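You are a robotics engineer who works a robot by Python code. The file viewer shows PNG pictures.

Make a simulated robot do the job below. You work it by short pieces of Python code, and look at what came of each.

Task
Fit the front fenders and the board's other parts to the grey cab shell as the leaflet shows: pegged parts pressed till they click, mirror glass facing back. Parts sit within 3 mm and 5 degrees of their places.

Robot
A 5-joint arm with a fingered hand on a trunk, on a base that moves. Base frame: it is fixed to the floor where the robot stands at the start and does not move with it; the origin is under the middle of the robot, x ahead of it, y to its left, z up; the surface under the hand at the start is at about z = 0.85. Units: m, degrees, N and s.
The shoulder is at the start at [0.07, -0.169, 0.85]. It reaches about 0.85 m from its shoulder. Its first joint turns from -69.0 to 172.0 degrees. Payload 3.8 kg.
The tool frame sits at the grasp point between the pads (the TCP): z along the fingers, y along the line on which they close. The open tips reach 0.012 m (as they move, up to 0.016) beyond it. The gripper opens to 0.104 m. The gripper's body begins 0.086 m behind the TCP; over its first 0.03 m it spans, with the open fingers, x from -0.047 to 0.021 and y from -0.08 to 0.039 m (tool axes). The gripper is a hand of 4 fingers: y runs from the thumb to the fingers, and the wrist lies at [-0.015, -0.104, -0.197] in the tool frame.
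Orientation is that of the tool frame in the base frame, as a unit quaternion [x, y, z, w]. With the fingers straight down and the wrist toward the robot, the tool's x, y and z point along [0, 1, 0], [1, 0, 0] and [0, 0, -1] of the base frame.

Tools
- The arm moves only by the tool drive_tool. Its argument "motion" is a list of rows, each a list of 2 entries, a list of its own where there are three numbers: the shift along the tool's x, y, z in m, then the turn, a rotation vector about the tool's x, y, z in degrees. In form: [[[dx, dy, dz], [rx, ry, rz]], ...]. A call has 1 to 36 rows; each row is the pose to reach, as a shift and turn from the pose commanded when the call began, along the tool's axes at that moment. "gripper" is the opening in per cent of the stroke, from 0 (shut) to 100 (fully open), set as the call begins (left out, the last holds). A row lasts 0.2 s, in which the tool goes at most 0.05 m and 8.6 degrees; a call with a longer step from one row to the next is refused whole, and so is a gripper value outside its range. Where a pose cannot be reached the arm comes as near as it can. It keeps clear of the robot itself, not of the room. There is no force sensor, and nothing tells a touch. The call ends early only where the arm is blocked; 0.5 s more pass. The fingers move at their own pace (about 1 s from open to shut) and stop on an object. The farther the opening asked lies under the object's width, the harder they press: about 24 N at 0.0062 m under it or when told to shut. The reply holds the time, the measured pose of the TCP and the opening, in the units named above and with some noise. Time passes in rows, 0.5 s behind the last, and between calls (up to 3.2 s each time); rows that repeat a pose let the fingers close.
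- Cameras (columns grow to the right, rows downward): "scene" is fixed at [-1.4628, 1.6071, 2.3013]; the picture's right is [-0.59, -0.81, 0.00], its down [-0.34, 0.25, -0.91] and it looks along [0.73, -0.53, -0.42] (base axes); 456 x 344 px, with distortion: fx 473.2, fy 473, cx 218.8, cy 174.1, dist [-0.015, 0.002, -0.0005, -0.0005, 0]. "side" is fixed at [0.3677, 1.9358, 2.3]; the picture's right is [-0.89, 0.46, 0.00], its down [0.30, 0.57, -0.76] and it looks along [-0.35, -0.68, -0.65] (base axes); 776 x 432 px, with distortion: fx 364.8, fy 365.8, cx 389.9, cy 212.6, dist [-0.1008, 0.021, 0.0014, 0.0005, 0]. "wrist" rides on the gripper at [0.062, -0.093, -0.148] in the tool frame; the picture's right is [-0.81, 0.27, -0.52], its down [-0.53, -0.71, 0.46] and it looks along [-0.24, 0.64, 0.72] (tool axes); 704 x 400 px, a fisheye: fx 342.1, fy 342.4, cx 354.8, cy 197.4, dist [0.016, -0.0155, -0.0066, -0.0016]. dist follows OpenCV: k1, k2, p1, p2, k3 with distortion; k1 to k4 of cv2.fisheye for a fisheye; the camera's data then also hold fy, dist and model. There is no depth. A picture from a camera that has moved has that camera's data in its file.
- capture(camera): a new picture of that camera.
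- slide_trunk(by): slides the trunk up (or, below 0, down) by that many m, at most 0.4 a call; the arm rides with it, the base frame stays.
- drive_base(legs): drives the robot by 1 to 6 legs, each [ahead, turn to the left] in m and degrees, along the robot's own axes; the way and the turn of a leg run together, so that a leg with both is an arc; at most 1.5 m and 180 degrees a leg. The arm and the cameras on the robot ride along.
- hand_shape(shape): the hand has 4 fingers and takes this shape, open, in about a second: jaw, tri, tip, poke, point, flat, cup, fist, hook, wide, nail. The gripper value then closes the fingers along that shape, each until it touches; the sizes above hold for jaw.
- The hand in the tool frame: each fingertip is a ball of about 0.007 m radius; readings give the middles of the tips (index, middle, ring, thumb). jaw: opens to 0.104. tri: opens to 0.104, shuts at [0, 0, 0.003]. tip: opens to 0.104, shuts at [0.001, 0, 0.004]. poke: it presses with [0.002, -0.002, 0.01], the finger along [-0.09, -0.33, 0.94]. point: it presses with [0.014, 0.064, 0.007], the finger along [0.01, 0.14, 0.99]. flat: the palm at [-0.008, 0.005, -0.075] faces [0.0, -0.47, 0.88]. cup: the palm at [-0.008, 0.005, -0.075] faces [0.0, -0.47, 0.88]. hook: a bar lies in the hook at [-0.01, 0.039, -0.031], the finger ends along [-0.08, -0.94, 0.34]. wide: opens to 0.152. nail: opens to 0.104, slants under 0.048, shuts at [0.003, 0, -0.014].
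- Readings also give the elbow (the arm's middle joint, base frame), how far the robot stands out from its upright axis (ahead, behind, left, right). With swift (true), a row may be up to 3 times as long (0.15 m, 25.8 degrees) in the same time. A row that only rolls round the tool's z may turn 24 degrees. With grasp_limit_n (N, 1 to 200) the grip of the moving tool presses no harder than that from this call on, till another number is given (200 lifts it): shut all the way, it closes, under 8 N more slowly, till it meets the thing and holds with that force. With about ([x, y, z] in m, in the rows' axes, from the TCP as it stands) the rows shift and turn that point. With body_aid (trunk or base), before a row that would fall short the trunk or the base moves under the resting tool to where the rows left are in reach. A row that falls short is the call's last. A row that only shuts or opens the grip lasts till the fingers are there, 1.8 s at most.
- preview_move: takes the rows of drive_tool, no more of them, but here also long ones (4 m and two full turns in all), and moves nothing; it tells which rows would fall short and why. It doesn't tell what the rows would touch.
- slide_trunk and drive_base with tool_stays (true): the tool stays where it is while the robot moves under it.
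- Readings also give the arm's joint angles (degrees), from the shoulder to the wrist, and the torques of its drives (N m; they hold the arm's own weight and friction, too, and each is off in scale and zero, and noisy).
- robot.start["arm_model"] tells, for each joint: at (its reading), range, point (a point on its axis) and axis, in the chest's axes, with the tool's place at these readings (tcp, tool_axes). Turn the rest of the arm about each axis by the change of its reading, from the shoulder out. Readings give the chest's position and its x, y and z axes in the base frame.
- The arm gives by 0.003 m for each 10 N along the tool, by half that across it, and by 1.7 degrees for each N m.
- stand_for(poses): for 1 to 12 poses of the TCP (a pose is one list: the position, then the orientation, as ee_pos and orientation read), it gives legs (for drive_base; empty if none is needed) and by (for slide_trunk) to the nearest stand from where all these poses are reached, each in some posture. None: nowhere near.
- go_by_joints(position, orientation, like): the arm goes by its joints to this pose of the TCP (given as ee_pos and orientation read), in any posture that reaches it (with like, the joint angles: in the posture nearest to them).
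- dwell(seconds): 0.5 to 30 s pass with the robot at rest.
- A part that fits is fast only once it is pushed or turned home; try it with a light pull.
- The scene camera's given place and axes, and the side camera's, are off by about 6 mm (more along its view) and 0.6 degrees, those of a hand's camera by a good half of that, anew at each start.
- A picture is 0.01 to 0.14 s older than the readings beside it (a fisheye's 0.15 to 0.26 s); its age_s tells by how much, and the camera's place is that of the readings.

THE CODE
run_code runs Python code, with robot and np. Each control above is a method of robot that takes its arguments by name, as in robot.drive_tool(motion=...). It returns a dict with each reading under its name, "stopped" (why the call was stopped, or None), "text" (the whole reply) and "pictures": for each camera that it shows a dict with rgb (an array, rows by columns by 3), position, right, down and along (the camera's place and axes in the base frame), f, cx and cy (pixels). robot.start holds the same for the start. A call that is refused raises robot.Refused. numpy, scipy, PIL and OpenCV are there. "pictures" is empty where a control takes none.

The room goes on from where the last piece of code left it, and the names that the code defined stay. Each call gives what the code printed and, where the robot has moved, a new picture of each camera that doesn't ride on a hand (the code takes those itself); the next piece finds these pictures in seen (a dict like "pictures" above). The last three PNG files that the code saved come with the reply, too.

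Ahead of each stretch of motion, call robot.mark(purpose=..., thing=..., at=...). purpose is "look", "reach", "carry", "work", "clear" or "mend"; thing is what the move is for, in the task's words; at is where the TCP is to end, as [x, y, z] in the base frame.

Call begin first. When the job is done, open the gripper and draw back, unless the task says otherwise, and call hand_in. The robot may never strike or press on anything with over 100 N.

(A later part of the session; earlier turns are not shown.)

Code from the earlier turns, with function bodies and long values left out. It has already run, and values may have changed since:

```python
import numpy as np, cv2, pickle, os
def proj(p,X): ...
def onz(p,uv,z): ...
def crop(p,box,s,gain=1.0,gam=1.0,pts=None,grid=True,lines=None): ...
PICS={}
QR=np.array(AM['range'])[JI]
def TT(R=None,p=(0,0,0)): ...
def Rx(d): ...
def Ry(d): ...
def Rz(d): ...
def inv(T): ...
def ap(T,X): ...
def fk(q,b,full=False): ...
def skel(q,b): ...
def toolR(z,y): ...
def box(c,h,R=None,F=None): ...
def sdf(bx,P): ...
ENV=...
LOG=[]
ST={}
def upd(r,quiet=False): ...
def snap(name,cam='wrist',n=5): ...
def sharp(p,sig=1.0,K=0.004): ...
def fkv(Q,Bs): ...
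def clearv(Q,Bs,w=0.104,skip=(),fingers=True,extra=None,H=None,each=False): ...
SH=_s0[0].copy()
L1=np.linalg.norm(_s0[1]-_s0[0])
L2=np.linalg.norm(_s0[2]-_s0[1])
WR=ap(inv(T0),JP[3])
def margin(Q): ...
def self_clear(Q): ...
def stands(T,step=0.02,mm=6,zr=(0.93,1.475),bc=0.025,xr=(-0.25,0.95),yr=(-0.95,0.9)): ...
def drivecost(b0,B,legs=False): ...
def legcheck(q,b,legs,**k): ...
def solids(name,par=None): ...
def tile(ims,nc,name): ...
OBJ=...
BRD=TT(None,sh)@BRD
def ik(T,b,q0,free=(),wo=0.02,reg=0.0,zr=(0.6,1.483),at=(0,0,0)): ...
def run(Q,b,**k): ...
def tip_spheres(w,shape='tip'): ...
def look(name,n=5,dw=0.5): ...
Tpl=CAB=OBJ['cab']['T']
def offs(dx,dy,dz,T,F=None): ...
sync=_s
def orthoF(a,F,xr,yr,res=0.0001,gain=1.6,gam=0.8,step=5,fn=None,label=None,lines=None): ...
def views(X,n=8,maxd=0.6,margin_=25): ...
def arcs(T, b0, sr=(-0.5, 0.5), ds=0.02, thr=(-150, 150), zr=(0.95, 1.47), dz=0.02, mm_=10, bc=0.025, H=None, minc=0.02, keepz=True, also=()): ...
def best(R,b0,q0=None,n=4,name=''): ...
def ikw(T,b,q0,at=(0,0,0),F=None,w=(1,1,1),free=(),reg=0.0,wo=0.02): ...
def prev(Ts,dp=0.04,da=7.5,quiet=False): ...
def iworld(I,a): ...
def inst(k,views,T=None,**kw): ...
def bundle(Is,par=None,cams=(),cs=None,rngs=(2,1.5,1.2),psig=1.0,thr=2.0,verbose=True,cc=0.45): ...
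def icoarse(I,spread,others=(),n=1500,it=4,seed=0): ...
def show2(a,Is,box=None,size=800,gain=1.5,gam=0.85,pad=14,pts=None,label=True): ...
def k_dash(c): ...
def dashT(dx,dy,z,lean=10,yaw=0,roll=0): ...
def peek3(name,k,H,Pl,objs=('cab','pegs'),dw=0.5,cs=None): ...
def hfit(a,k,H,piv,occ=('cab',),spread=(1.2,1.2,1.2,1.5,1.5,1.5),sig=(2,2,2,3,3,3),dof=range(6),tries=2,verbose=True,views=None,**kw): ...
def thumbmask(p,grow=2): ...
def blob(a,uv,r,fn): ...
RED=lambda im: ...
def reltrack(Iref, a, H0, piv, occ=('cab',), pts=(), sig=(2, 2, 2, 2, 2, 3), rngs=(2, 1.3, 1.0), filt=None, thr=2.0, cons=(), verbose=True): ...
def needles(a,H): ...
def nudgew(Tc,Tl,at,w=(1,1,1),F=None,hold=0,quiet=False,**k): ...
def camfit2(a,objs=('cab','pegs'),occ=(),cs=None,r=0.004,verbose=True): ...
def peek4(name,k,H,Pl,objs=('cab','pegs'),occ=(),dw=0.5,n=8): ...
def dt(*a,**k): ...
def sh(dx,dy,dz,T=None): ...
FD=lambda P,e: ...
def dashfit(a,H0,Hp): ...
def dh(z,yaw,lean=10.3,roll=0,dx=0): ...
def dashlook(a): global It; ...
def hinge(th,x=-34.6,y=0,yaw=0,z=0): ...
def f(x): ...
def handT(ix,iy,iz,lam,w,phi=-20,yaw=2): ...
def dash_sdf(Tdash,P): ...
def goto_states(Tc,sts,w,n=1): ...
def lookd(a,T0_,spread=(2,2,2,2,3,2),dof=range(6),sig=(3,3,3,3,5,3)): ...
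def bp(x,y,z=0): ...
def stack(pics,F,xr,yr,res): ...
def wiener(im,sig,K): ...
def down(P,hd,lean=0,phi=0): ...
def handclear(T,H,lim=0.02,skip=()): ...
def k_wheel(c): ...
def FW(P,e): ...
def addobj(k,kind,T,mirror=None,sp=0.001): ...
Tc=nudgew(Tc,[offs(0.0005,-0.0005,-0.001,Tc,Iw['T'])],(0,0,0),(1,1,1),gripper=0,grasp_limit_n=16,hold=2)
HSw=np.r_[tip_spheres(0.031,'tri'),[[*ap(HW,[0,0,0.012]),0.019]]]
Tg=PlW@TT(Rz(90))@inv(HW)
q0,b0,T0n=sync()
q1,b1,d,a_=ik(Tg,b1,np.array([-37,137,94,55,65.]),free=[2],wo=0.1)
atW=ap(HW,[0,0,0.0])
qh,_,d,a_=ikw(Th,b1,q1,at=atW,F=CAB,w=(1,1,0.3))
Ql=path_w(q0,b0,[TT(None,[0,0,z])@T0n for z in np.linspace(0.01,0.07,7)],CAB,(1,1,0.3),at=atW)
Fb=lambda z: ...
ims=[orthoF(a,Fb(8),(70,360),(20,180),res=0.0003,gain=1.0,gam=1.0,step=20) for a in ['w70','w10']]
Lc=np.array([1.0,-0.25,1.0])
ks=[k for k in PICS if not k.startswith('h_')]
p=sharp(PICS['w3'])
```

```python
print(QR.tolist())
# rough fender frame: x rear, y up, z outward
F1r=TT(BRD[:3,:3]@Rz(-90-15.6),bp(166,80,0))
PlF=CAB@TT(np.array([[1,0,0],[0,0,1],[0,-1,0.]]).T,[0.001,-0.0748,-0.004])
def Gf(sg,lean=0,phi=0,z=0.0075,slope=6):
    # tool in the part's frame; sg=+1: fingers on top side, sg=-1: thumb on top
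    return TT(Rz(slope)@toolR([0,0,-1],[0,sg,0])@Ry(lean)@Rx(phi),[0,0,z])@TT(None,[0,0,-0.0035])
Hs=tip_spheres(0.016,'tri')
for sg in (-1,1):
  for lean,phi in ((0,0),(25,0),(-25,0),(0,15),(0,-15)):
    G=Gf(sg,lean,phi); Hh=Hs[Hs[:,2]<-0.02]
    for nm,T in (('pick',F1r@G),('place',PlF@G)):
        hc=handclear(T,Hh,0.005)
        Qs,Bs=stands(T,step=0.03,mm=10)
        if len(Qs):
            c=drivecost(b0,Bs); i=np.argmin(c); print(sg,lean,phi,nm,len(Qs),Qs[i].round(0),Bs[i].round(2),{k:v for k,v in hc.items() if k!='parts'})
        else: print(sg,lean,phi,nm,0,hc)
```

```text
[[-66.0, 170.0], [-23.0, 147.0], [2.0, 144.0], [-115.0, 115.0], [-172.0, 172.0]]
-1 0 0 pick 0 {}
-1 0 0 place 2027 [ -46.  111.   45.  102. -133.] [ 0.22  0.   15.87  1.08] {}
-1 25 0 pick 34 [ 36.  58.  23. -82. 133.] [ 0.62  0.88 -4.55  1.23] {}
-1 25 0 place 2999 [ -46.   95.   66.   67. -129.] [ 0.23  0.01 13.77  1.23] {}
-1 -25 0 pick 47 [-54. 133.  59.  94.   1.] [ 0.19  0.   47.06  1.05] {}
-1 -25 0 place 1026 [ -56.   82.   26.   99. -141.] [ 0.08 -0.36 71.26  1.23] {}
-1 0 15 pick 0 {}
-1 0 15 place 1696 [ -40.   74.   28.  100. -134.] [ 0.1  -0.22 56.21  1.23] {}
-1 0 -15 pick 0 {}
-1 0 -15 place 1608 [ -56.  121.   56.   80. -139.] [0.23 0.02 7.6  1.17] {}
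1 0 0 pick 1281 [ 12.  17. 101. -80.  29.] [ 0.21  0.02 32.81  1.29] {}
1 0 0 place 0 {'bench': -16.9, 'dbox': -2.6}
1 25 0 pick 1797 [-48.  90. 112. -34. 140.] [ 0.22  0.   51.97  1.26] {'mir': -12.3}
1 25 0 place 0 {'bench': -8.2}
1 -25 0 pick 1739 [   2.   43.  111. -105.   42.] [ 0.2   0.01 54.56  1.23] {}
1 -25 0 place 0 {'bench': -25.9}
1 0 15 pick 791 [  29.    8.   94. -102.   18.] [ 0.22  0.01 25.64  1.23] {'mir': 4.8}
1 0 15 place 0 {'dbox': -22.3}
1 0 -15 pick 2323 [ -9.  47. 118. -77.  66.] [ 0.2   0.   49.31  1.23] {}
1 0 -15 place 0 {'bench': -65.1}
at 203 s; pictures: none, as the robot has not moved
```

```python
print(L1,L2,SH,WR)
def srch(T,nm,mm_=6,step=0.015,n=3,b00=None):
    Qs,Bs=stands(T,step=step,mm=mm_)
    if len(Qs)==0: print(nm,0); return Qs,Bs
    c=drivecost(b0 if b00 is None else b00,Bs); i=np.argmin(c); j=np.argmax(margin(Qs)); print(nm,len(Qs),'near',Qs[i].round(0),Bs[i].round(2),'| best margin',Qs[j].round(0),Bs[j].round(2)); return Qs,Bs
for lean in (0,-6,-12,6,12):
    srch(F1r@Gf(-1,lean),'F1 lean %d'%lean,mm_=3,step=0.01)
F2r=TT(BRD[:3,:3]@Rz(180-11.3),bp(272,52,0))
for lean in (0,):
    srch(F2r@Gf(-1,lean,slope=-6),'F2 lean %d'%lean)
```

```text
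0.34076857249458903 0.2850335068022706 [ 0.07   -0.1695  0.0001] [-0.0149 -0.1045 -0.1973]
F1 lean 0 80 near [-63. 143.  47.  99.  27.] [ 0.21 -0.16 60.74  1.05] | best margin [-58. 141.  45. 103.  34.] [ 0.23 -0.23 67.92  1.01]
F1 lean -6 495 near [-63. 144.  37. 110.  17.] [ 0.17 -0.07 52.01  1.  ] | best margin [-55. 136.  45. 102.  31.] [ 0.23 -0.23 69.83  1.  ]
F1 lean -12 1360 near [-63. 144.  59.  89.   6.] [ 0.2   0.01 42.88  1.1 ] | best margin [-52. 133.  54.  93.  26.] [ 0.23 -0.22 68.1   1.03]
F1 lean 6 24 near [-63. 144.  37. 110.  36.] [ 0.23 -0.22 67.66  1.  ] | best margin [  51.   75.   25. -105.  102.] [ 0.71  0.88 -3.9   1.06]
F1 lean 12 295 near [ 43.  58.  20. -88. 118.] [  0.7    0.88 -11.04   1.22] | best margin [ 43.  59.  30. -96. 116.] [  0.69   0.88 -12.68   1.18]
F2 lean 0 2104 near [-53.  98.  56.  48.  79.] [ 0.21  0.01 63.38  1.22] | best margin [-43. 124.  45.  75.  90.] [ 0.19  0.12 42.63  0.98]
at 203 s; pictures: none, as the robot has not moved
```

```python
src='''
from scipy.optimize import minimize
from math import comb
def bez(P,n=33):
    t=np.linspace(0,1,n)[:,None]; m=len(P)-1; return sum(comb(m,i)*t**i*(1-t)**(m-i)*P[i] for i in range(m+1))
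def clear_each(Q,B,H,skip=(),arm=True):
    R,p,s=fkv(Q,B); t=np.linspace(0,1,6)[None,:,None]
    P=np.einsum('nij,mj->nmi',R,H[:,:3])+p[:,None]; r=H[:,3]
    if arm:
        P=np.concatenate([P,s[:,:1]*(1-t)+s[:,1:2]*t,s[:,1:2]*(1-t)+s[:,2:3]*t],1); r=np.r_[r,[0.055]*6,np.linspace(0.05,0.04,6)]
    lo=P.reshape(-1,3).min(0)-0.15; hi=P.reshape(-1,3).max(0)+0.15; d=np.full(len(P),0.2)
    for k,v in ENV.items():
        if k not in skip: d=np.minimum(d,(sdf(v,P)-r).min(1))
    return d,p
def thin(H,d=0.012):
    out=[]
    for h in H[np.argsort(-H[:,3])]:
        if all(np.linalg.norm(h[:3]-o[:3])+h[3]>o[3]+d*0.5 for o in out): out.append(h)
    out=np.array(out); out[:,3]+=d*0.25; return out
def plan2(qa,qb,b,H,minc=0.05,nv=2,n=25,tries=4,seed=0,bb=None,wj=0.002,skip=(),ramp=0.25):
    rng=np.random.default_rng(seed); H2=thin(H); B=np.linspace(b,b if bb is None else bb,n); base=np.linspace(qa,qb,nv+2); best_=None
    d0=clear_each(np.array([qa,qb]),B[[0,-1]],H2,skip)[0]; t=np.linspace(0,1,n); need=np.minimum(minc,np.minimum(d0[0]+t/ramp*minc,d0[1]+(1-t)/ramp*minc))
    def f(x):
        P=base.copy(); P[1:-1]+=x.reshape(nv,5)*30; Q=bez(P,n); d,p=clear_each(Q,B,H2,skip); dp=np.linalg.norm(np.diff(p,axis=0),axis=1); dq=np.linalg.norm(np.diff(Q,axis=0),axis=1)
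        return np.sqrt((dp**2).sum()*(n-1))+wj*np.sqrt((dq**2).sum()*(n-1))+400*(np.maximum(need-d,0)**2).sum()+0.002*(np.maximum(min(6,margin(qa)[0],margin(qb)[0])-margin(Q),0)**2).sum()+400*(np.maximum(0.03-self_clear(Q),0)**2).sum()
    for i in range(tries):
        s=minimize(f,rng.normal(0,1.0,nv*5)*(i>0),method='L-BFGS-B',options=dict(maxiter=40,eps=1e-3))
        if best_ is None or s.fun<best_.fun: best_=s
        if i==0 and s.fun<np.linalg.norm(fk(qa,B[0])[:3,3]-fk(qb,B[-1])[:3,3])*1.25+wj*np.linalg.norm(qa-qb)*1.1: break
    P=base.copy(); P[1:-1]+=best_.x.reshape(nv,5)*30; Q=bez(P,41); d,p=clear_each(Q,np.linspace(B[0],B[-1],41),H,skip)
    print('plan cost %.2f len %.2f minclear %.3f mid %.3f margin %.0f self %.3f'%(best_.fun,np.linalg.norm(np.diff(p,axis=0),axis=1).sum(),d.min(),d[8:-8].min(),margin(Q).min(),self_clear(Q).min())); return Q
'''
open('lib16.py','w').write(src); exec(src)
import time; t_=time.time()
Qp=plan2(Ql[-1],qh,b0,HSw,minc=0.05,tries=4); print(time.time()-t_)
print(np.c_[Qp[::4].round(0),np.array([fk(q,b0)[:3,3] for q in Qp[::4]]).round(3),np.array([skel(q,b0)[1] for q in Qp[::4]]).round(3)])
print(clearv(Qp,b0,H=HSw,each=True))
```

```text
plan cost 5.26 len 2.15 minclear -0.031 mid 0.048 margin 6 self 0.086
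26.65103793144226
[[ 60.     19.     45.    -70.     15.      1.042   0.086   0.944   0.671  -0.025   1.093]
 [ 86.     44.     27.    -56.      8.      1.138  -0.216   1.187   0.702  -0.153   1.244]
 [101.     61.     19.    -39.      8.      1.089  -0.461   1.29    0.659  -0.257   1.288]
 [104.     73.     19.    -19.     14.      1.001  -0.63    1.35    0.617  -0.318   1.281]
 [ 98.     82.     25.      2.     23.      0.902  -0.705   1.445   0.586  -0.35    1.265]
 [ 85.     88.     36.     22.     35.      0.835  -0.648   1.569   0.564  -0.369   1.258]
 [ 66.     93.     49.     40.     48.      0.827  -0.467   1.634   0.546  -0.38    1.265]
 [ 44.    100.     63.     56.     59.      0.847  -0.254   1.572   0.534  -0.383   1.291]
 [ 19.    108.     75.     66.     68.      0.84   -0.102   1.419   0.536  -0.366   1.341]
 [ -5.    121.     84.     71.     72.      0.803  -0.029   1.261   0.563  -0.311   1.402]
 [-28.    140.     89.     69.     70.      0.775   0.008   1.135   0.611  -0.195   1.444]]
{'wall': 0.0191, 'shelf': 0.0481, 'leaf': -0.0313, 'board': 0.0534, 'parts': 0.0508}
at 203 s; pictures: none, as the robot has not moved
```

```python
def show_path(Q,B,H,st=4):
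    B=np.broadcast_to(B,(len(Q),4)); d,p=clear_each(Q,B,H)
    print(np.c_[Q[::st].round(0),p[::st].round(3),d[::st].round(3)]); print('len %.2f'%np.linalg.norm(np.diff(p,axis=0),axis=1).sum(),clearv(Q,B,H=H,each=True),'self %.3f'%self_clear(Q).min(),'margin %.0f'%margin(Q).min())
Qp=bez(np.array([Ql[-1],[45,22,100,-115,20],[-10,75,125,-40,70],[-28,125,112,50,85],qh]),41)
show_path(Qp,b0,HSw)
```

```text
[[ 60.     19.     45.    -70.     15.      1.042   0.086   0.944   0.051]
 [ 52.     23.     65.    -81.     19.      1.021   0.042   0.975   0.038]
 [ 41.     32.     82.    -80.     27.      1.017  -0.034   0.995  -0.016]
 [ 28.     44.     94.    -70.     37.      1.017  -0.102   1.035  -0.038]
 [ 15.     59.    103.    -53.     48.      1.01   -0.116   1.092  -0.035]
 [  2.     75.    108.    -31.     58.      0.979  -0.067   1.128   0.025]
 [ -8.     91.    110.     -7.     66.      0.916  -0.      1.12    0.07 ]
 [-17.    107.    108.     17.     72.      0.839   0.035   1.092   0.097]
 [-23.    121.    104.     40.     75.      0.779   0.032   1.081   0.126]
 [-27.    132.     97.     57.     74.      0.757   0.016   1.098   0.156]
 [-28.    140.     89.     69.     70.      0.775   0.008   1.135   0.105]]
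len 0.67 {'leaf': -0.0319, 'board': 0.0534, 'parts': 0.0508, 'c_floor': 0.011, 'c_front': -0.0197, 'c_rear': 0.0266, 'c_sideL': -0.0181, 'c_rpL': 0.0194, 'c_fpL': -0.0495, 'c_brkL': -0.0393, 'c_fpR': 0.0409, 'seatBb': 0.047, 'dash': 0.0006, 'dashk': 0.0249} self 0.086 margin 7
at 203 s; pictures: none, as the robot has not moved
```

```python
bU=b0.copy(); bU[3]+=0.14
Th=offs(0,0,0.012,Tg); qh,_,d,a_=ikw(Th,b1,q1,at=atW,F=CAB,w=(1,1,0.3)); print(qh.round(1),a_)
Qp=bez(np.array([q0,[52,22,70,-100,20],[0,70,115,-30,60],[-30,120,108,45,72],qh]),41)
show_path(Qp,bU,HSw)
Ts=[fk(q,b0) for q in Qp]; prev(Ts)
print(legcheck(qh,bU,[[0,b1[2]-b0[2]]],H=HSw))
```

```text
[-36.4 137.1  93.2  57.3  64.9] [0.303  0.226  0.9724]
[[ 58.     18.     34.    -58.     15.      1.042   0.086   1.014   0.07 ]
 [ 53.     22.     49.    -68.     19.      1.039   0.039   1.047   0.031]
 [ 44.     30.     63.    -68.     26.      1.053  -0.046   1.078  -0.03 ]
 [ 33.     42.     76.    -59.     34.      1.063  -0.131   1.131  -0.001]
 [ 20.     56.     87.    -44.     42.      1.059  -0.166   1.206   0.064]
 [  7.     71.     96.    -25.     51.      1.029  -0.128   1.262   0.125]
 [ -6.     87.    101.     -4.     58.      0.968  -0.052   1.266   0.119]
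 [-17.    103.    103.     16.     63.      0.886   0.002   1.23    0.132]
 [-26.    117.    102.     35.     66.      0.813   0.017   1.197   0.114]
 [-32.    128.     98.     49.     67.      0.773   0.011   1.186   0.09 ]
 [-36.    137.     93.     57.     65.      0.774   0.008   1.192   0.061]]
len 0.76 {'shelf': 0.056, 'leaf': -0.0297, 'c_fpL': 0.0353} self 0.084 margin 10
29 every row is in reach
({'shelf': 0.056}, 0.03, array([0.2154, 0.0114, 5.0377, 1.3693]))
at 203 s; pictures: scene, side
```

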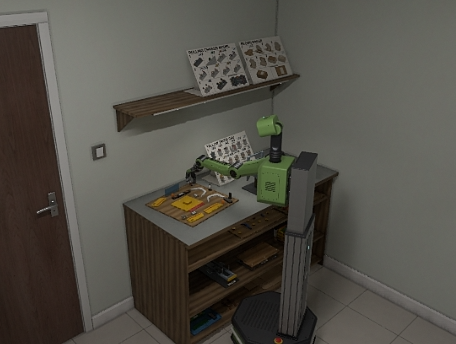

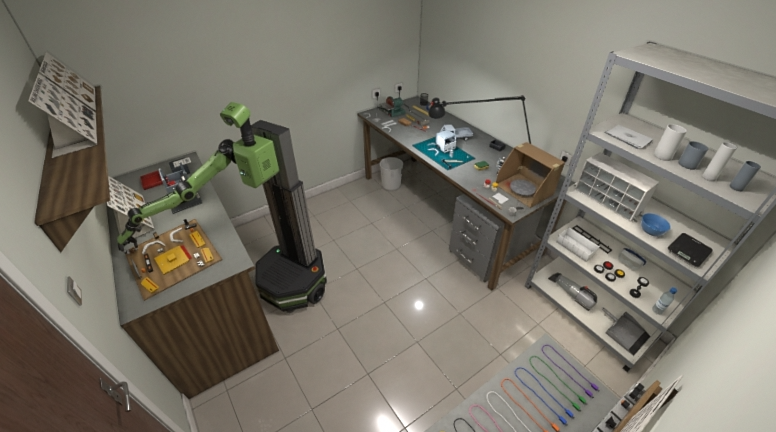

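```python
src='''
def plan3(qa,qb,b,H,minc=0.05,nv=3,n=21,init=None,bb=None,wj=0.002,skip=(),ramp=0.2,it=14,N=120,s0=18,seed=0,verbose=True):
    rng=np.random.default_rng(seed); H2=thin(H); B=np.linspace(b,b if bb is None else bb,n); base=np.linspace(qa,qb,nv+2)
    if init is not None: base[1:-1]=init
    d0=clear_each(np.array([qa,qb]),B[[0,-1]],H2,skip)[0]; t=np.linspace(0,1,n); need=np.minimum(minc,np.minimum(d0[0]+t/ramp*minc,d0[1]+(1-t)/ramp*minc)); m0=min(6,margin(qa)[0],margin(qb)[0])
    Wb=np.stack([comb(nv+1,i)*t**i*(1-t)**(nv+1-i) for i in range(nv+2)],1)
    def f(X):
        P=np.repeat(base[None],len(X),0); P[:,1:-1]=X.reshape(len(X),nv,5); Q=np.einsum('tk,nkj->ntj',Wb,P); Qf=Q.reshape(-1,5)
        d,p=clear_each(Qf,np.tile(B,(len(X),1)),H2,skip); d=d.reshape(len(X),n); p=p.reshape(len(X),n,3); dp=np.linalg.norm(np.diff(p,axis=1),axis=2); dq=np.linalg.norm(np.diff(Q,axis=1),axis=2)
        return np.sqrt((dp**2).sum(1)*(n-1))+wj*np.sqrt((dq**2).sum(1)*(n-1))+12*np.maximum(need-d,0).max(1)+2*np.maximum(need-d,0).sum(1)+0.03*np.maximum(m0-margin(Qf).reshape(len(X),n),0).max(1)+12*np.maximum(0.03-self_clear(Qf).reshape(len(X),n),0).max(1)
    mu=base[1:-1].ravel().copy(); Cv=np.eye(nv*5)*s0**2; bx_,bf=mu.copy(),f(mu[None])[0]
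    for i in range(it):
        X=np.r_[[mu,bx_],rng.multivariate_normal(mu,Cv,N)]; v=f(X); o=np.argsort(v)[:N//6]; w=np.log(len(o)+0.5)-np.log(np.arange(1,len(o)+1)); w/=w.sum(); D=X[o]-mu
        Cv=0.6*Cv+0.4*(D.T*w)@D; mu=w@X[o]
        if v[o[0]]<bf: bx_,bf=X[o[0]].copy(),v[o[0]]
    P=base.copy(); P[1:-1]=bx_.reshape(nv,5); Q=bez(P,41); d,p=clear_each(Q,np.linspace(B[0],B[-1],41),H,skip)
    if verbose: print('plan cost %.2f len %.2f (direct %.2f) minclear %.3f mid %.3f margin %.0f self %.3f'%(bf,np.linalg.norm(np.diff(p,axis=0),axis=1).sum(),np.linalg.norm(p[0]-p[-1]),d.min(),d[8:-8].min(),margin(Q).min(),self_clear(Q).min()))
    return Q
def show_path(Q,B,H,st=5):
    B=np.broadcast_to(B,(len(Q),4)); d,p=clear_each(Q,B,H)
    print(np.c_[Q[::st].round(0),p[::st].round(3),d[::st].round(3)]); print('len %.2f'%np.linalg.norm(np.diff(p,axis=0),axis=1).sum(),clearv(Q,B,H=H,each=True),'self %.3f'%self_clear(Q).min(),'margin %.0f'%margin(Q).min())
'''
open('lib16.py','a').write(src); exec(src)
t_=time.time()
Qp=plan3(q0,qh,bU,HSw,init=np.array([[60,22,80,-100,20],[0,70,115,-30,60],[-30,120,108,45,72]])); print(time.time()-t_)
show_path(Qp,bU,HSw); Ts=[fk(q,b0) for q in Qp]; prev(Ts)
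```

```text
plan cost 0.90 len 0.34 (direct 0.33) minclear 0.051 mid 0.051 margin 10 self 0.078
7.525435924530029
[[ 58.     18.     34.    -58.     15.      1.042   0.086   1.014   0.07 ]
 [ 42.     19.     67.    -67.     19.      1.009   0.082   1.041   0.081]
 [ 26.     22.     92.    -64.     22.      0.96    0.072   1.059   0.07 ]
 [ 11.     29.    109.    -53.     28.      0.914   0.057   1.087   0.063]
 [ -2.     41.    118.    -36.     36.      0.874   0.048   1.121   0.051]
 [-11.     59.    119.    -16.     46.      0.841   0.047   1.142   0.064]
 [-19.     82.    114.      6.     57.      0.817   0.035   1.15    0.119]
 [-27.    109.    104.     31.     65.      0.802   0.014   1.166   0.158]
 [-36.    137.     93.     57.     65.      0.774   0.008   1.192   0.061]]
len 0.34 {'shelf': 0.056, 'c_fpL': 0.0507} self 0.078 margin 10
23 every row is in reach
at 203 s; pictures: scene, side
```

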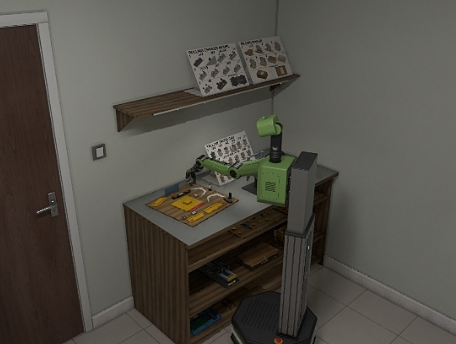

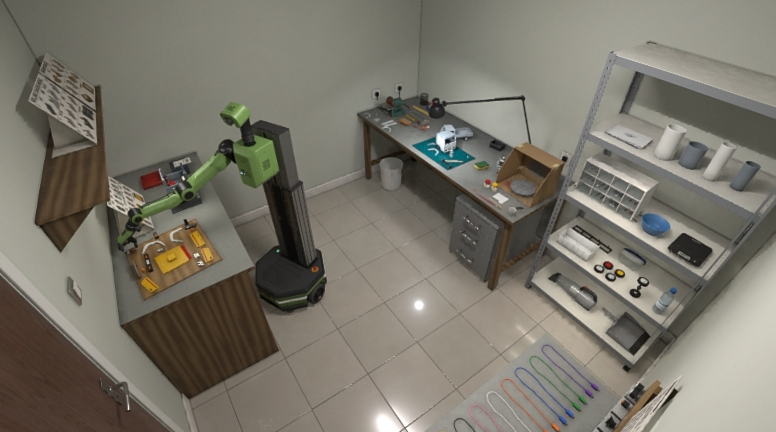

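```python
robot.mark(purpose='carry',thing='steering wheel',at=[float(x) for x in Tg[:3,3].round(3)])
upd(robot.slide_trunk(by=0.14))
a=look('w76',n=5,dw=0)
tile([crop(sharp(PICS['w75']),(290,190,400,320),6,1.5,0.85,grid=False),crop(sharp(PICS['w76']),(290,190,400,320),6,1.5,0.85,grid=False)],2,'a.png')
```

```text
t 205.8 stop None tcp [1.0413, 0.0866, 1.0133] q [ 57.8  17.9  34.6 -57.7  15.4] b [ 0.216   0.0117 33.0385  1.3687] w 0.0277 tq [18.95  3.61  8.84  0.79  0.11]
at 206 s; pictures: scene, side, a.png
```

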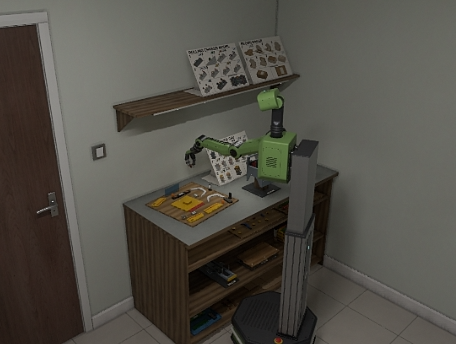

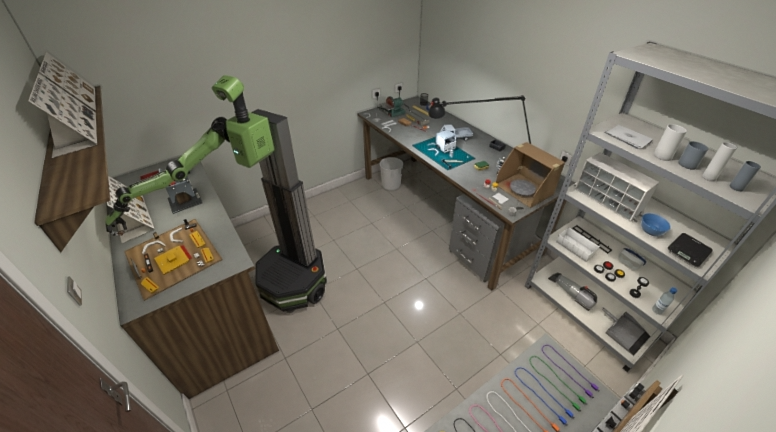

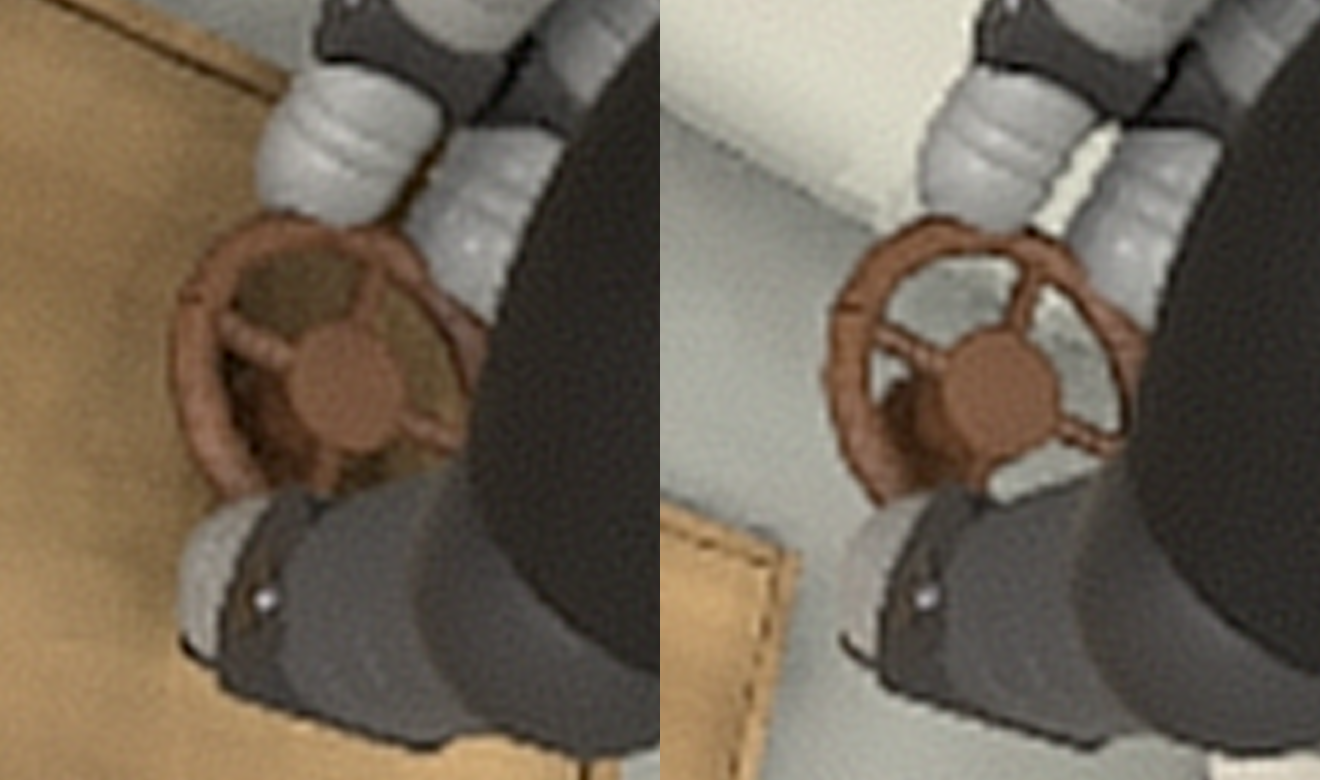

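```python
qn,bn,Tn=sync(); print(qn.round(1),bn)
Qp2=Qp+np.linspace(1,0,41)[:,None]*(ik(Tc,ST['bb'],q0)[0]-q0)
r=run(Qp2,bn)
a=look('w77',n=5,dw=0)
tile([crop(sharp(PICS['w77']),(0,0,704,400),2,1.3,0.9,grid=False)],1,'a.png')
```

```text
[ 58.3  17.9  33.7 -57.4  15.1] [ 0.216   0.0117 32.9102  1.3687]
rows 23 t 210.8 q [-36.2 137.   93.5  57.1  65.3] z 1.3687 w 0.0 tq [12.11  7.85 -0.84  0.39  0.12] err [-1.9  2.2 -0. ] [0.1 0.1 0. ]
at 214 s; pictures: scene, side, a.png
```

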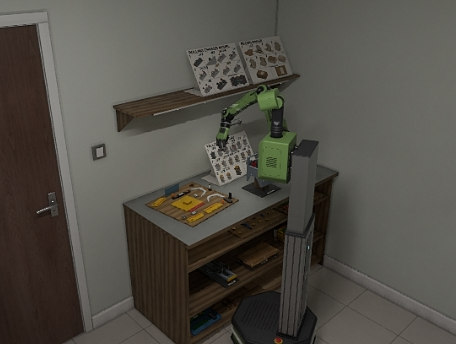

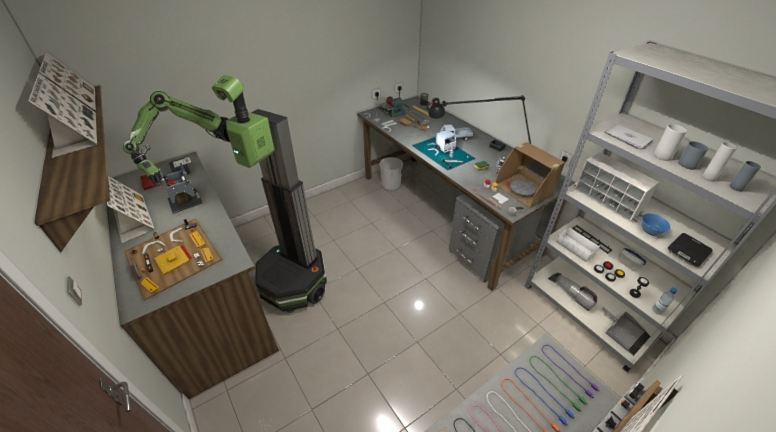

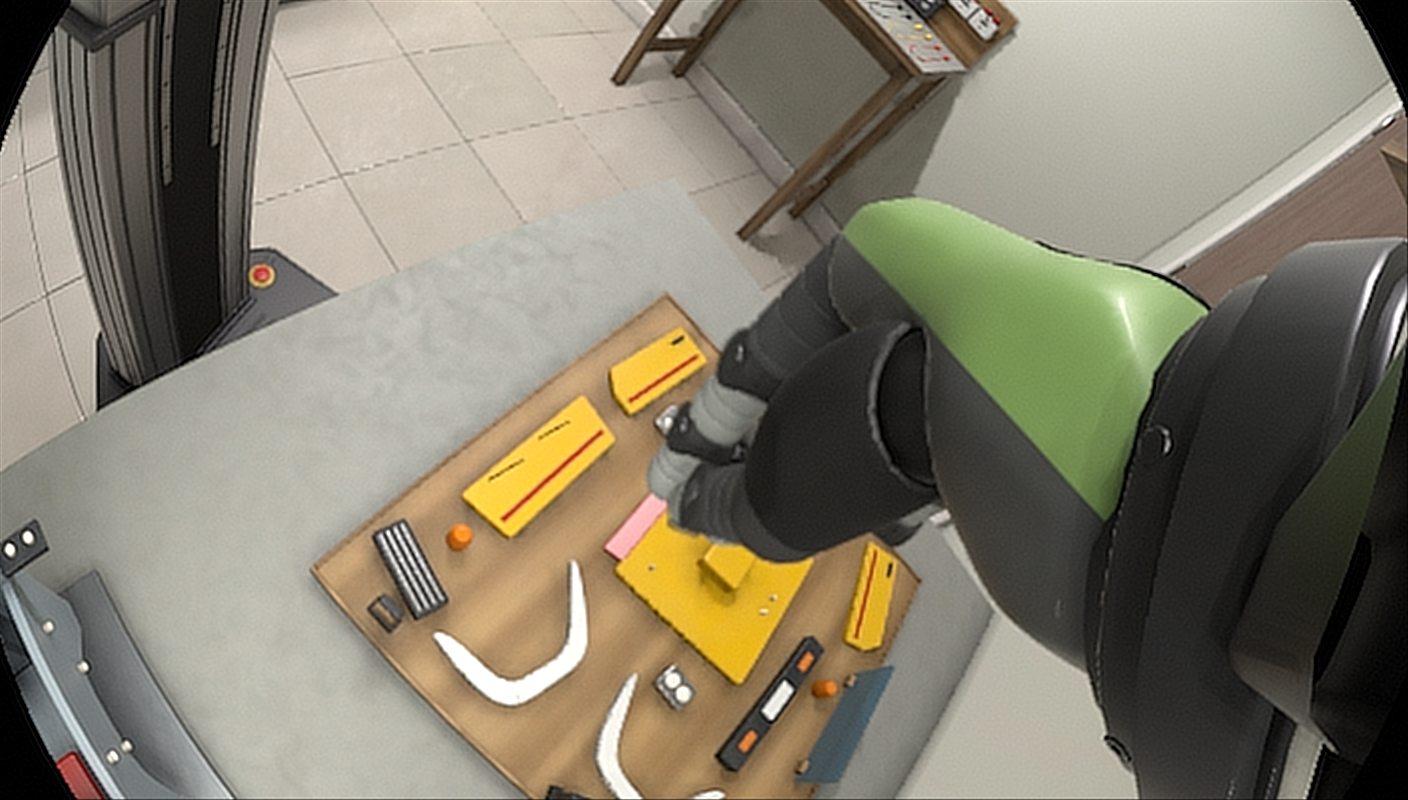

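```python
sd=snap('sd2',cam='side',n=10); sc=snap('sc2',cam='scene',n=10)
tile([crop(sharp(sd),(90,140,290,340),5,1.5,0.9,grid=False),crop(sharp(sc),(110,120,330,320),5,2.0,0.9,grid=False)],2,'a.png')
print([k for k in PICS if k.startswith('s')])
print(LOG[-3]['text'] if 'text' in LOG[-3] else '')
print(LOG[-1]['text'])
```

```text
['sc0', 'sd0', 'sd1', 'sc1', 'sd2', 'sc2']
t: 203.5
ee_pos: [1.0404, 0.0859, 0.8746]
orientation: [0.674, 0.739, -0.001, 0.002]
gripper_width: 0.0282
shape: tri
fingertips: [[0.01, 0.0199, 0.0037], [-0.0086, 0.021, 0.0048], [-0.0245, -0.0068, -0.0606], [0.0001, -0.0234, 0.0027]]
joint angles: [58.0, 17.9, 0.0, 34.4, 0.0, -57.6, 15.4]
joint torques: [17.99, 3.52, -0.57, 7.56, -0.07, 0.66, -0.03]
elbow: [0.6679, -0.0194, 1.0831]
trunk travel left (down, up): [-0.682, 0.258]
robot x, y, heading: [0.2142, 0.0109, 33.2]
stands out: [0.785, 0.272, 0.309, 0.442]
chest position: [0.2154, 0.0114, 1.2293]
chest axes: [[0.8383, 0.5452, 0.0002], [-0.5452, 0.8383, 0.0], [-0.0002, -0.0001, 1.0]]
t: 210.8
ee_pos: [0.7731, 0.0087, 1.1914]
orientation: [-0.286, 0.958, -0.001, 0.014]
gripper_width: 0.0
shape: tri
fingertips: [[0.0101, 0.005, 0.0041], [-0.0072, 0.001, 0.0028], [-0.0253, -0.0042, -0.0636], [0.002, -0.0012, 0.0019]]
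joint angles: [-36.2, 137.0, 0.0, 93.5, 0.0, 57.1, 65.3]
joint torques: [12.11, 7.85, -0.53, -0.84, -0.09, 0.39, 0.12]
elbow: [0.6369, -0.1955, 1.5521]
joints allow a turn about the tool's z of: [0.0, 0.0]
trunk travel left (down, up): [-0.822, 0.118]
robot x, y, heading: [0.2142, 0.0109, 33.2]
stands out: [0.527, 0.272, 0.309, 0.48]
chest position: [0.2156, 0.0117, 1.3687]
chest axes: [[0.8383, 0.5452, -0.0001], [-0.5452, 0.8383, 0.0002], [0.0002, -0.0001, 1.0]]
at 214 s; pictures: none, as the robot has not moved
```

View /workdir/runs/start0/a.png

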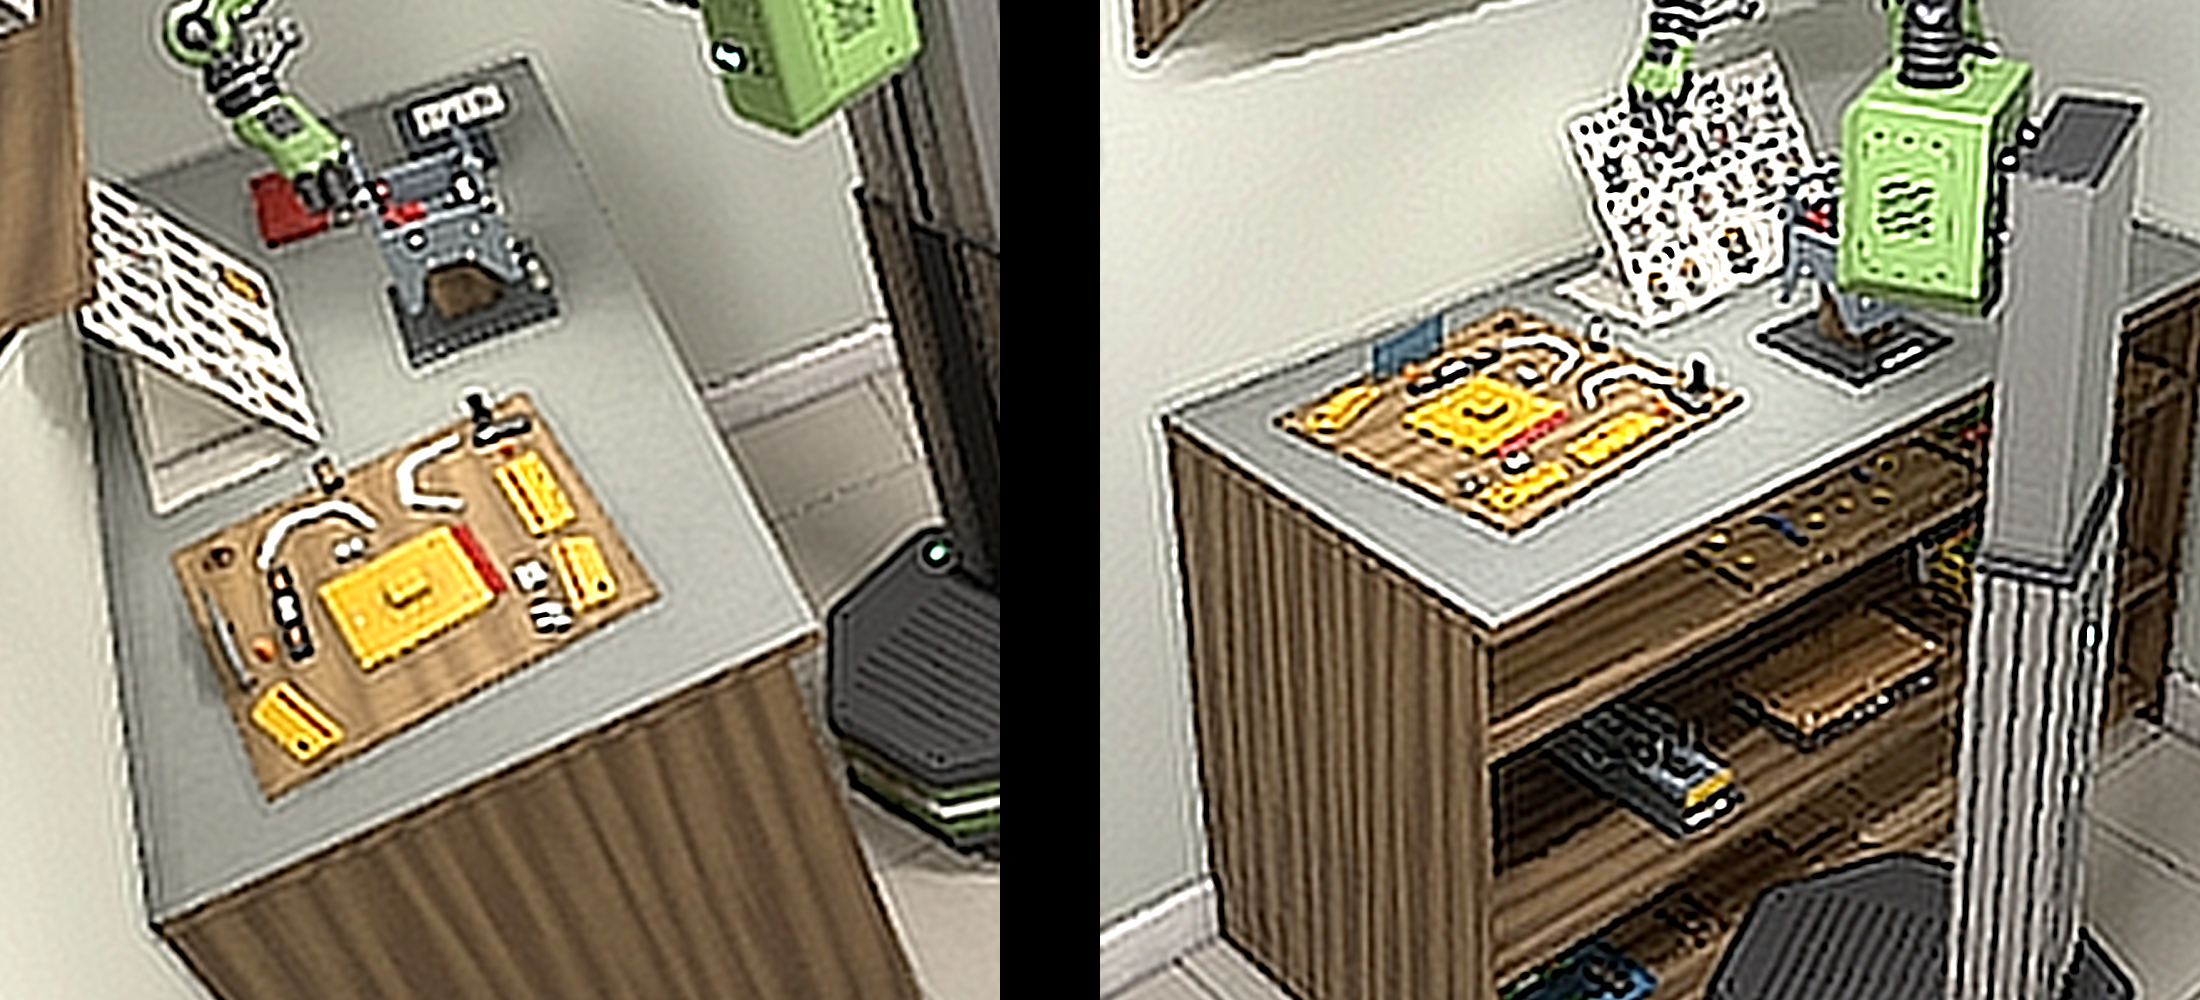

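```python
W0=OBJ['wheel']['T'] if OBJ['wheel'].get('ver',0)==0 else OBJ['wheel']['T0']
print('old',(ap(inv(BRD),W0[:3,3])*1000).round(1),W0[:3,3])
tile([crop(PICS[k],(118,236,150,268),16,1.6,0.9,grid=False) for k in ('sd1','sd2')]+[crop(PICS[k],(175,170,207,202),16,2.5,0.9,grid=False) for k in ('sc1','sc2')],4,'a.png')
print(proj(PICS['sd2'],ap(W0,[0,0,0.01])),proj(PICS['sc2'],ap(W0,[0,0,0.01])))
dk=lambda im:-im.sum(2)
for k in ('sd1','sd2'):
    u=blob(k,(133.5,251.5),5,dk); print(k,u,(ap(inv(BRD),onz(PICS[k],u,0.866))*1000).round(1))
```

```text
old [383.3  48.3   0. ] [1.0421 0.0855 0.8566]
[[132.8328 254.035 ]] [[185.0068 183.0342]]
sd1 [134.1279 258.0069] [[385.1  86.1   9.4]]
sd2 [133.1685 251.4034] [[376.8  26.3   9.4]]
at 214 s; pictures: none, as the robot has not moved
```

View /workdir/runs/start0/a.png

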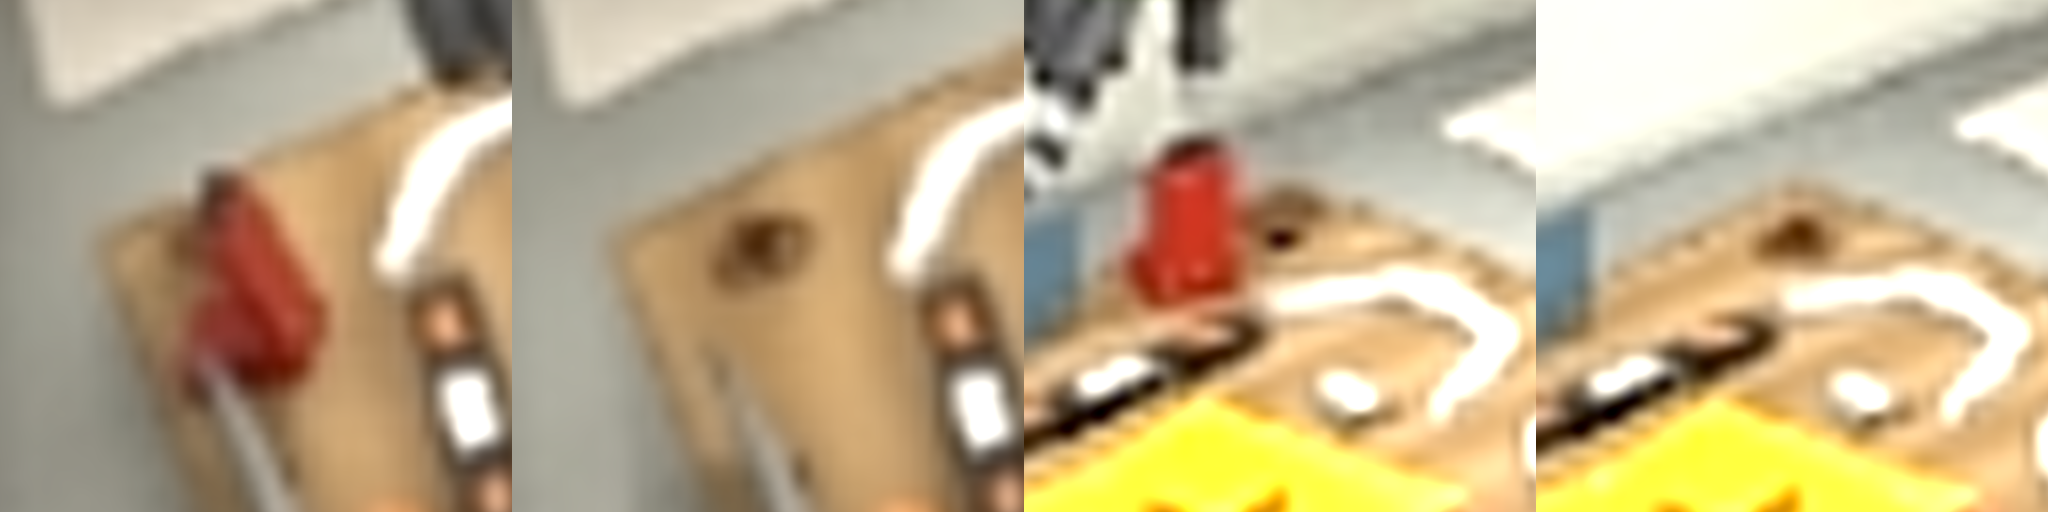

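```python
src='''
def bbox_(x,y,ang,lx,ly,h,z0=0): return box([0,0,(h+z0)/2000],[lx/2000,ly/2000,(h-z0)/2000],F=TT(BRD[:3,:3]@Rz(ang),bp(x,y,0)))
def segbox(a,b_,w,h): a=np.array(a,float); b_=np.array(b_,float); d=b_-a; m=(a+b_)/2; return bbox_(m[0],m[1],np.degrees(np.arctan2(d[1],d[0])),np.linalg.norm(d)+w*0.6,w,h)
def objbox(k,pad=0.0005,V=None):
    V=np.concatenate(solids(k)) if V is None else V; lo,hi=V.min(0),V.max(0); return box((lo+hi)/2,(hi-lo)/2+pad,F=OBJ[k]['T'])
'''
open('lib16.py','a').write(src); exec(src)
ENV0=dict(ENV)
for k in ('parts','mir'): ENV.pop(k)
ENV['board']=bbox_(208,215,0,420,436,0,-8)
for k in ('panel','doorR','doorL','grille','bumper','hl1','hl2'): ENV['p_'+k]=objbox(k)
S=solids('roof'); ENV['p_roof']=objbox('roof',V=np.concatenate([S[0],S[2]])); ENV['p_roofb']=objbox('roof',V=S[1])
print([(v.min(0)*1000).round().tolist()+(v.max(0)*1000).round().tolist() for v in S])
for n_,P in (('F1',[(92,40),(160,47),(172,112),(125,158)]),('F2',[(340,104),(305,47),(236,62),(220,128)])):
    for i in range(3): ENV['p_%s%d'%(n_,i)]=segbox(P[i],P[i+1],17,9)
ENV['p_bc1']=bbox_(53,102,0,15,15,22); ENV['p_bc2']=bbox_(367,242,0,15,15,22); ENV['p_horn']=bbox_(107,402,0,44,44,24)
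ENV['p_m1']=bbox_(58,20,0,30,22,48); ENV['p_m2']=bbox_(238,18,0,30,22,48)
Ht=tip_spheres(0.03,'tip'); Pw=bp(374,44,10.5)
qn,bn,Tn=sync()
for lean in (-45,-40,50,58):
    for hd in range(0,360,20):
        T=down(Pw,hd,lean); hc=handclear(T,Ht,0.002)
        if hc: continue
        R=arcs(T,bn,sr=(-0.2,0.2),ds=0.05,dz=0.03,thr=(-60,90),mm_=8)
        if len(R): print(lean,hd,T[:3,2].round(2),len(R),end=' '); best(R,bn,qn,n=1)
```

```text
[[-72.0, -77.0, 0.0, 72.0, 77.0, 8.0], [-23.0, -21.0, 8.0, 14.0, 21.0, 22.0], [-93.0, -67.0, 3.0, -72.0, 67.0, 7.0]]
at 214 s; pictures: none, as the robot has not moved
```

```python
for lean in (-45,-35,40,50,58):
    for hd in range(0,360,45):
        T=down(Pw,hd,lean); hc=handclear(T,Ht,0.002)
        print(lean,hd,T[:3,2].round(2),T[:3,0].round(2),hc)
```

```text
-45 0 [ 0.71  0.   -0.71] [0. 1. 0.] {'bench': -5.3, 'board': -10.5, 'p_F20': -0.3}
-45 45 [ 0.5   0.5  -0.71] [-0.71  0.71  0.  ] {'bench': -5.3, 'leaf': -10.3, 'board': -10.5}
-45 90 [ 0.    0.71 -0.71] [-1.  0.  0.] {'bench': -5.3, 'leaf': -48.2, 'board': -10.5}
-45 135 [-0.5   0.5  -0.71] [-0.71 -0.71  0.  ] {'bench': -5.3, 'wall': -54.2, 'board': -10.5}
-45 180 [-0.71  0.   -0.71] [-0. -1.  0.] {'bench': -5.3, 'wall': -127.4, 'board': -10.5}
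-45 225 [-0.5  -0.5  -0.71] [ 0.71 -0.71  0.  ] {'bench': -5.3, 'wall': -74.2, 'board': -10.5}
-45 270 [-0.   -0.71 -0.71] [ 1. -0.  0.] {'bench': -5.3, 'board': -10.5, 'wind': -25.8}
-45 315 [ 0.5  -0.5  -0.71] [0.71 0.71 0.  ] {'bench': -5.3, 'board': -10.5, 'p_F20': 0.8}
-35 0 [ 0.57  0.   -0.82] [0. 1. 0.] {'bench': -2.3, 'board': -8.9}
-35 45 [ 0.41  0.41 -0.82] [-0.71  0.71  0.  ] {'bench': -2.3, 'leaf': -2.5, 'board': -8.9}
-35 90 [ 0.    0.57 -0.82] [-1.  0.  0.] {'bench': -2.3, 'leaf': -59.3, 'board': -8.9}
-35 135 [-0.41  0.41 -0.82] [-0.71 -0.71  0.  ] {'bench': -2.3, 'wall': -45.0, 'board': -8.9}
-35 180 [-0.57  0.   -0.82] [-0. -1.  0.] {'bench': -2.3, 'wall': -112.4, 'board': -8.9}
-35 225 [-0.41 -0.41 -0.82] [ 0.71 -0.71  0.  ] {'bench': -2.3, 'wall': -64.6, 'board': -8.9}
-35 270 [-0.   -0.57 -0.82] [ 1. -0.  0.] {'bench': -2.3, 'board': -8.9, 'wind': 0.5}
-35 315 [ 0.41 -0.41 -0.82] [0.71 0.71 0.  ] {'bench': -2.3, 'board': -8.9}
40 0 [-0.64  0.   -0.77] [0. 1. 0.] {'bench': -3.6, 'board': -10.3}
40 45 [-0.45 -0.45 -0.77] [-0.71  0.71  0.  ] {'bench': -3.6, 'board': -10.3}
40 90 [-0.   -0.64 -0.77] [-1.  0.  0.] {'bench': -3.6, 'board': -10.3}
40 135 [ 0.45 -0.45 -0.77] [-0.71 -0.71  0.  ] {'bench': -3.6, 'board': -10.3, 'p_F20': -0.6}
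40 180 [ 0.64 -0.   -0.77] [-0. -1.  0.] {'bench': -3.6, 'board': -10.3, 'p_F20': -0.7}
40 225 [ 0.45  0.45 -0.77] [ 0.71 -0.71  0.  ] {'bench': -3.6, 'board': -10.3}
40 270 [ 0.    0.64 -0.77] [ 1. -0.  0.] {'bench': -3.6, 'board': -10.3}
40 315 [-0.45  0.45 -0.77] [0.71 0.71 0.  ] {'bench': -3.6, 'board': -10.3}
50 0 [-0.77  0.   -0.64] [0. 1. 0.] {'bench': -6.4, 'board': -10.3}
50 45 [-0.54 -0.54 -0.64] [-0.71  0.71  0.  ] {'bench': -6.4, 'board': -10.3}
50 90 [-0.   -0.77 -0.64] [-1.  0.  0.] {'bench': -6.4, 'board': -10.3}
50 135 [ 0.54 -0.54 -0.64] [-0.71 -0.71  0.  ] {'bench': -6.4, 'board': -10.3, 'p_F20': -7.4}
50 180 [ 0.77 -0.   -0.64] [-0. -1.  0.] {'bench': -6.4, 'board': -10.3, 'p_F20': -7.6, 'p_F21': -0.4}
50 225 [ 0.54  0.54 -0.64] [ 0.71 -0.71  0.  ] {'bench': -6.4, 'board': -10.3, 'p_F20': -5.3, 'p_F21': -2.6}
50 270 [ 0.    0.77 -0.64] [ 1. -0.  0.] {'bench': -6.4, 'board': -10.3}
50 315 [-0.54  0.54 -0.64] [0.71 0.71 0.  ] {'bench': -6.4, 'board': -10.3}
58 0 [-0.85  0.   -0.53] [0. 1. 0.] {'bench': -8.3, 'wall': -23.4, 'board': -10.9}
58 45 [-0.6  -0.6  -0.53] [-0.71  0.71  0.  ] {'bench': -8.3, 'wall': -11.9, 'board': -10.9}
58 90 [-0.   -0.85 -0.53] [-1.  0.  0.] {'bench': -8.3, 'board': -10.9}
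58 135 [ 0.6  -0.6  -0.53] [-0.71 -0.71  0.  ] {'bench': -8.3, 'board': -10.9, 'p_F20': -6.7}
58 180 [ 0.85 -0.   -0.53] [-0. -1.  0.] {'bench': -8.3, 'board': -10.9, 'p_F20': -11.9, 'p_F21': -3.1}
58 225 [ 0.6   0.6  -0.53] [ 0.71 -0.71  0.  ] {'bench': -8.3, 'leaf': 0.5, 'board': -10.9, 'p_F20': -9.6, 'p_F21': -3.9}
58 270 [ 0.    0.85 -0.53] [ 1. -0.  0.] {'bench': -8.3, 'leaf': -21.6, 'board': -10.9}
58 315 [-0.6   0.6  -0.53] [0.71 0.71 0.  ] {'bench': -8.3, 'leaf': -20.8, 'board': -10.9}
at 214 s; pictures: none, as the robot has not moved
```

```python
print(Pw,bp(0,0,0),bp(0,0,10)); T=down(Pw,0,40); P=ap(T,Ht[:,:3]); i=np.argsort(P[:,2]-Ht[:,3])[:5]; print(Ht[i],P[i]); print(T.round(3)); print(ENV['bench'],ENV['board'])
```

```text
[1.0342 0.079  0.8671] [ 0.6836 -0.0585  0.8566] [ 0.6836 -0.0585  0.8666]
[[ 0.      0.022   0.003   0.007 ]
 [ 0.      0.023  -0.0023  0.007 ]
 [ 0.      0.0239 -0.0077  0.007 ]
 [ 0.      0.0249 -0.013   0.0085]
 [ 0.0017  0.0285 -0.0207  0.0085]] [[1.0514 0.079  0.8534]
 [1.0556 0.079  0.8568]
 [1.0597 0.079  0.8603]
 [1.0639 0.079  0.8637]
 [1.0716 0.0806 0.8673]]
[[ 0.     0.766 -0.643  1.036]
 [ 1.     0.     0.     0.079]
 [ 0.    -0.643 -0.766  0.87 ]
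 [ 0.     0.     0.     1.   ]]
(array([[ 0.991,  0.134,  0.   , -0.83 ],
       [-0.134,  0.991,  0.   ,  0.26 ],
       [ 0.   ,  0.   ,  1.   , -0.425],
       [ 0.   ,  0.   ,  0.   ,  1.   ]]), array([0.34 , 0.72 , 0.425])) (array([[ 0.9673,  0.2538,  0.    , -0.8544],
       [-0.2538,  0.9673,  0.    ,  0.0151],
       [ 0.    ,  0.    ,  1.    , -0.8526],
       [ 0.    ,  0.    ,  0.    ,  1.    ]]), array([0.21 , 0.218, 0.004]))
at 214 s; pictures: none, as the robot has not moved
```

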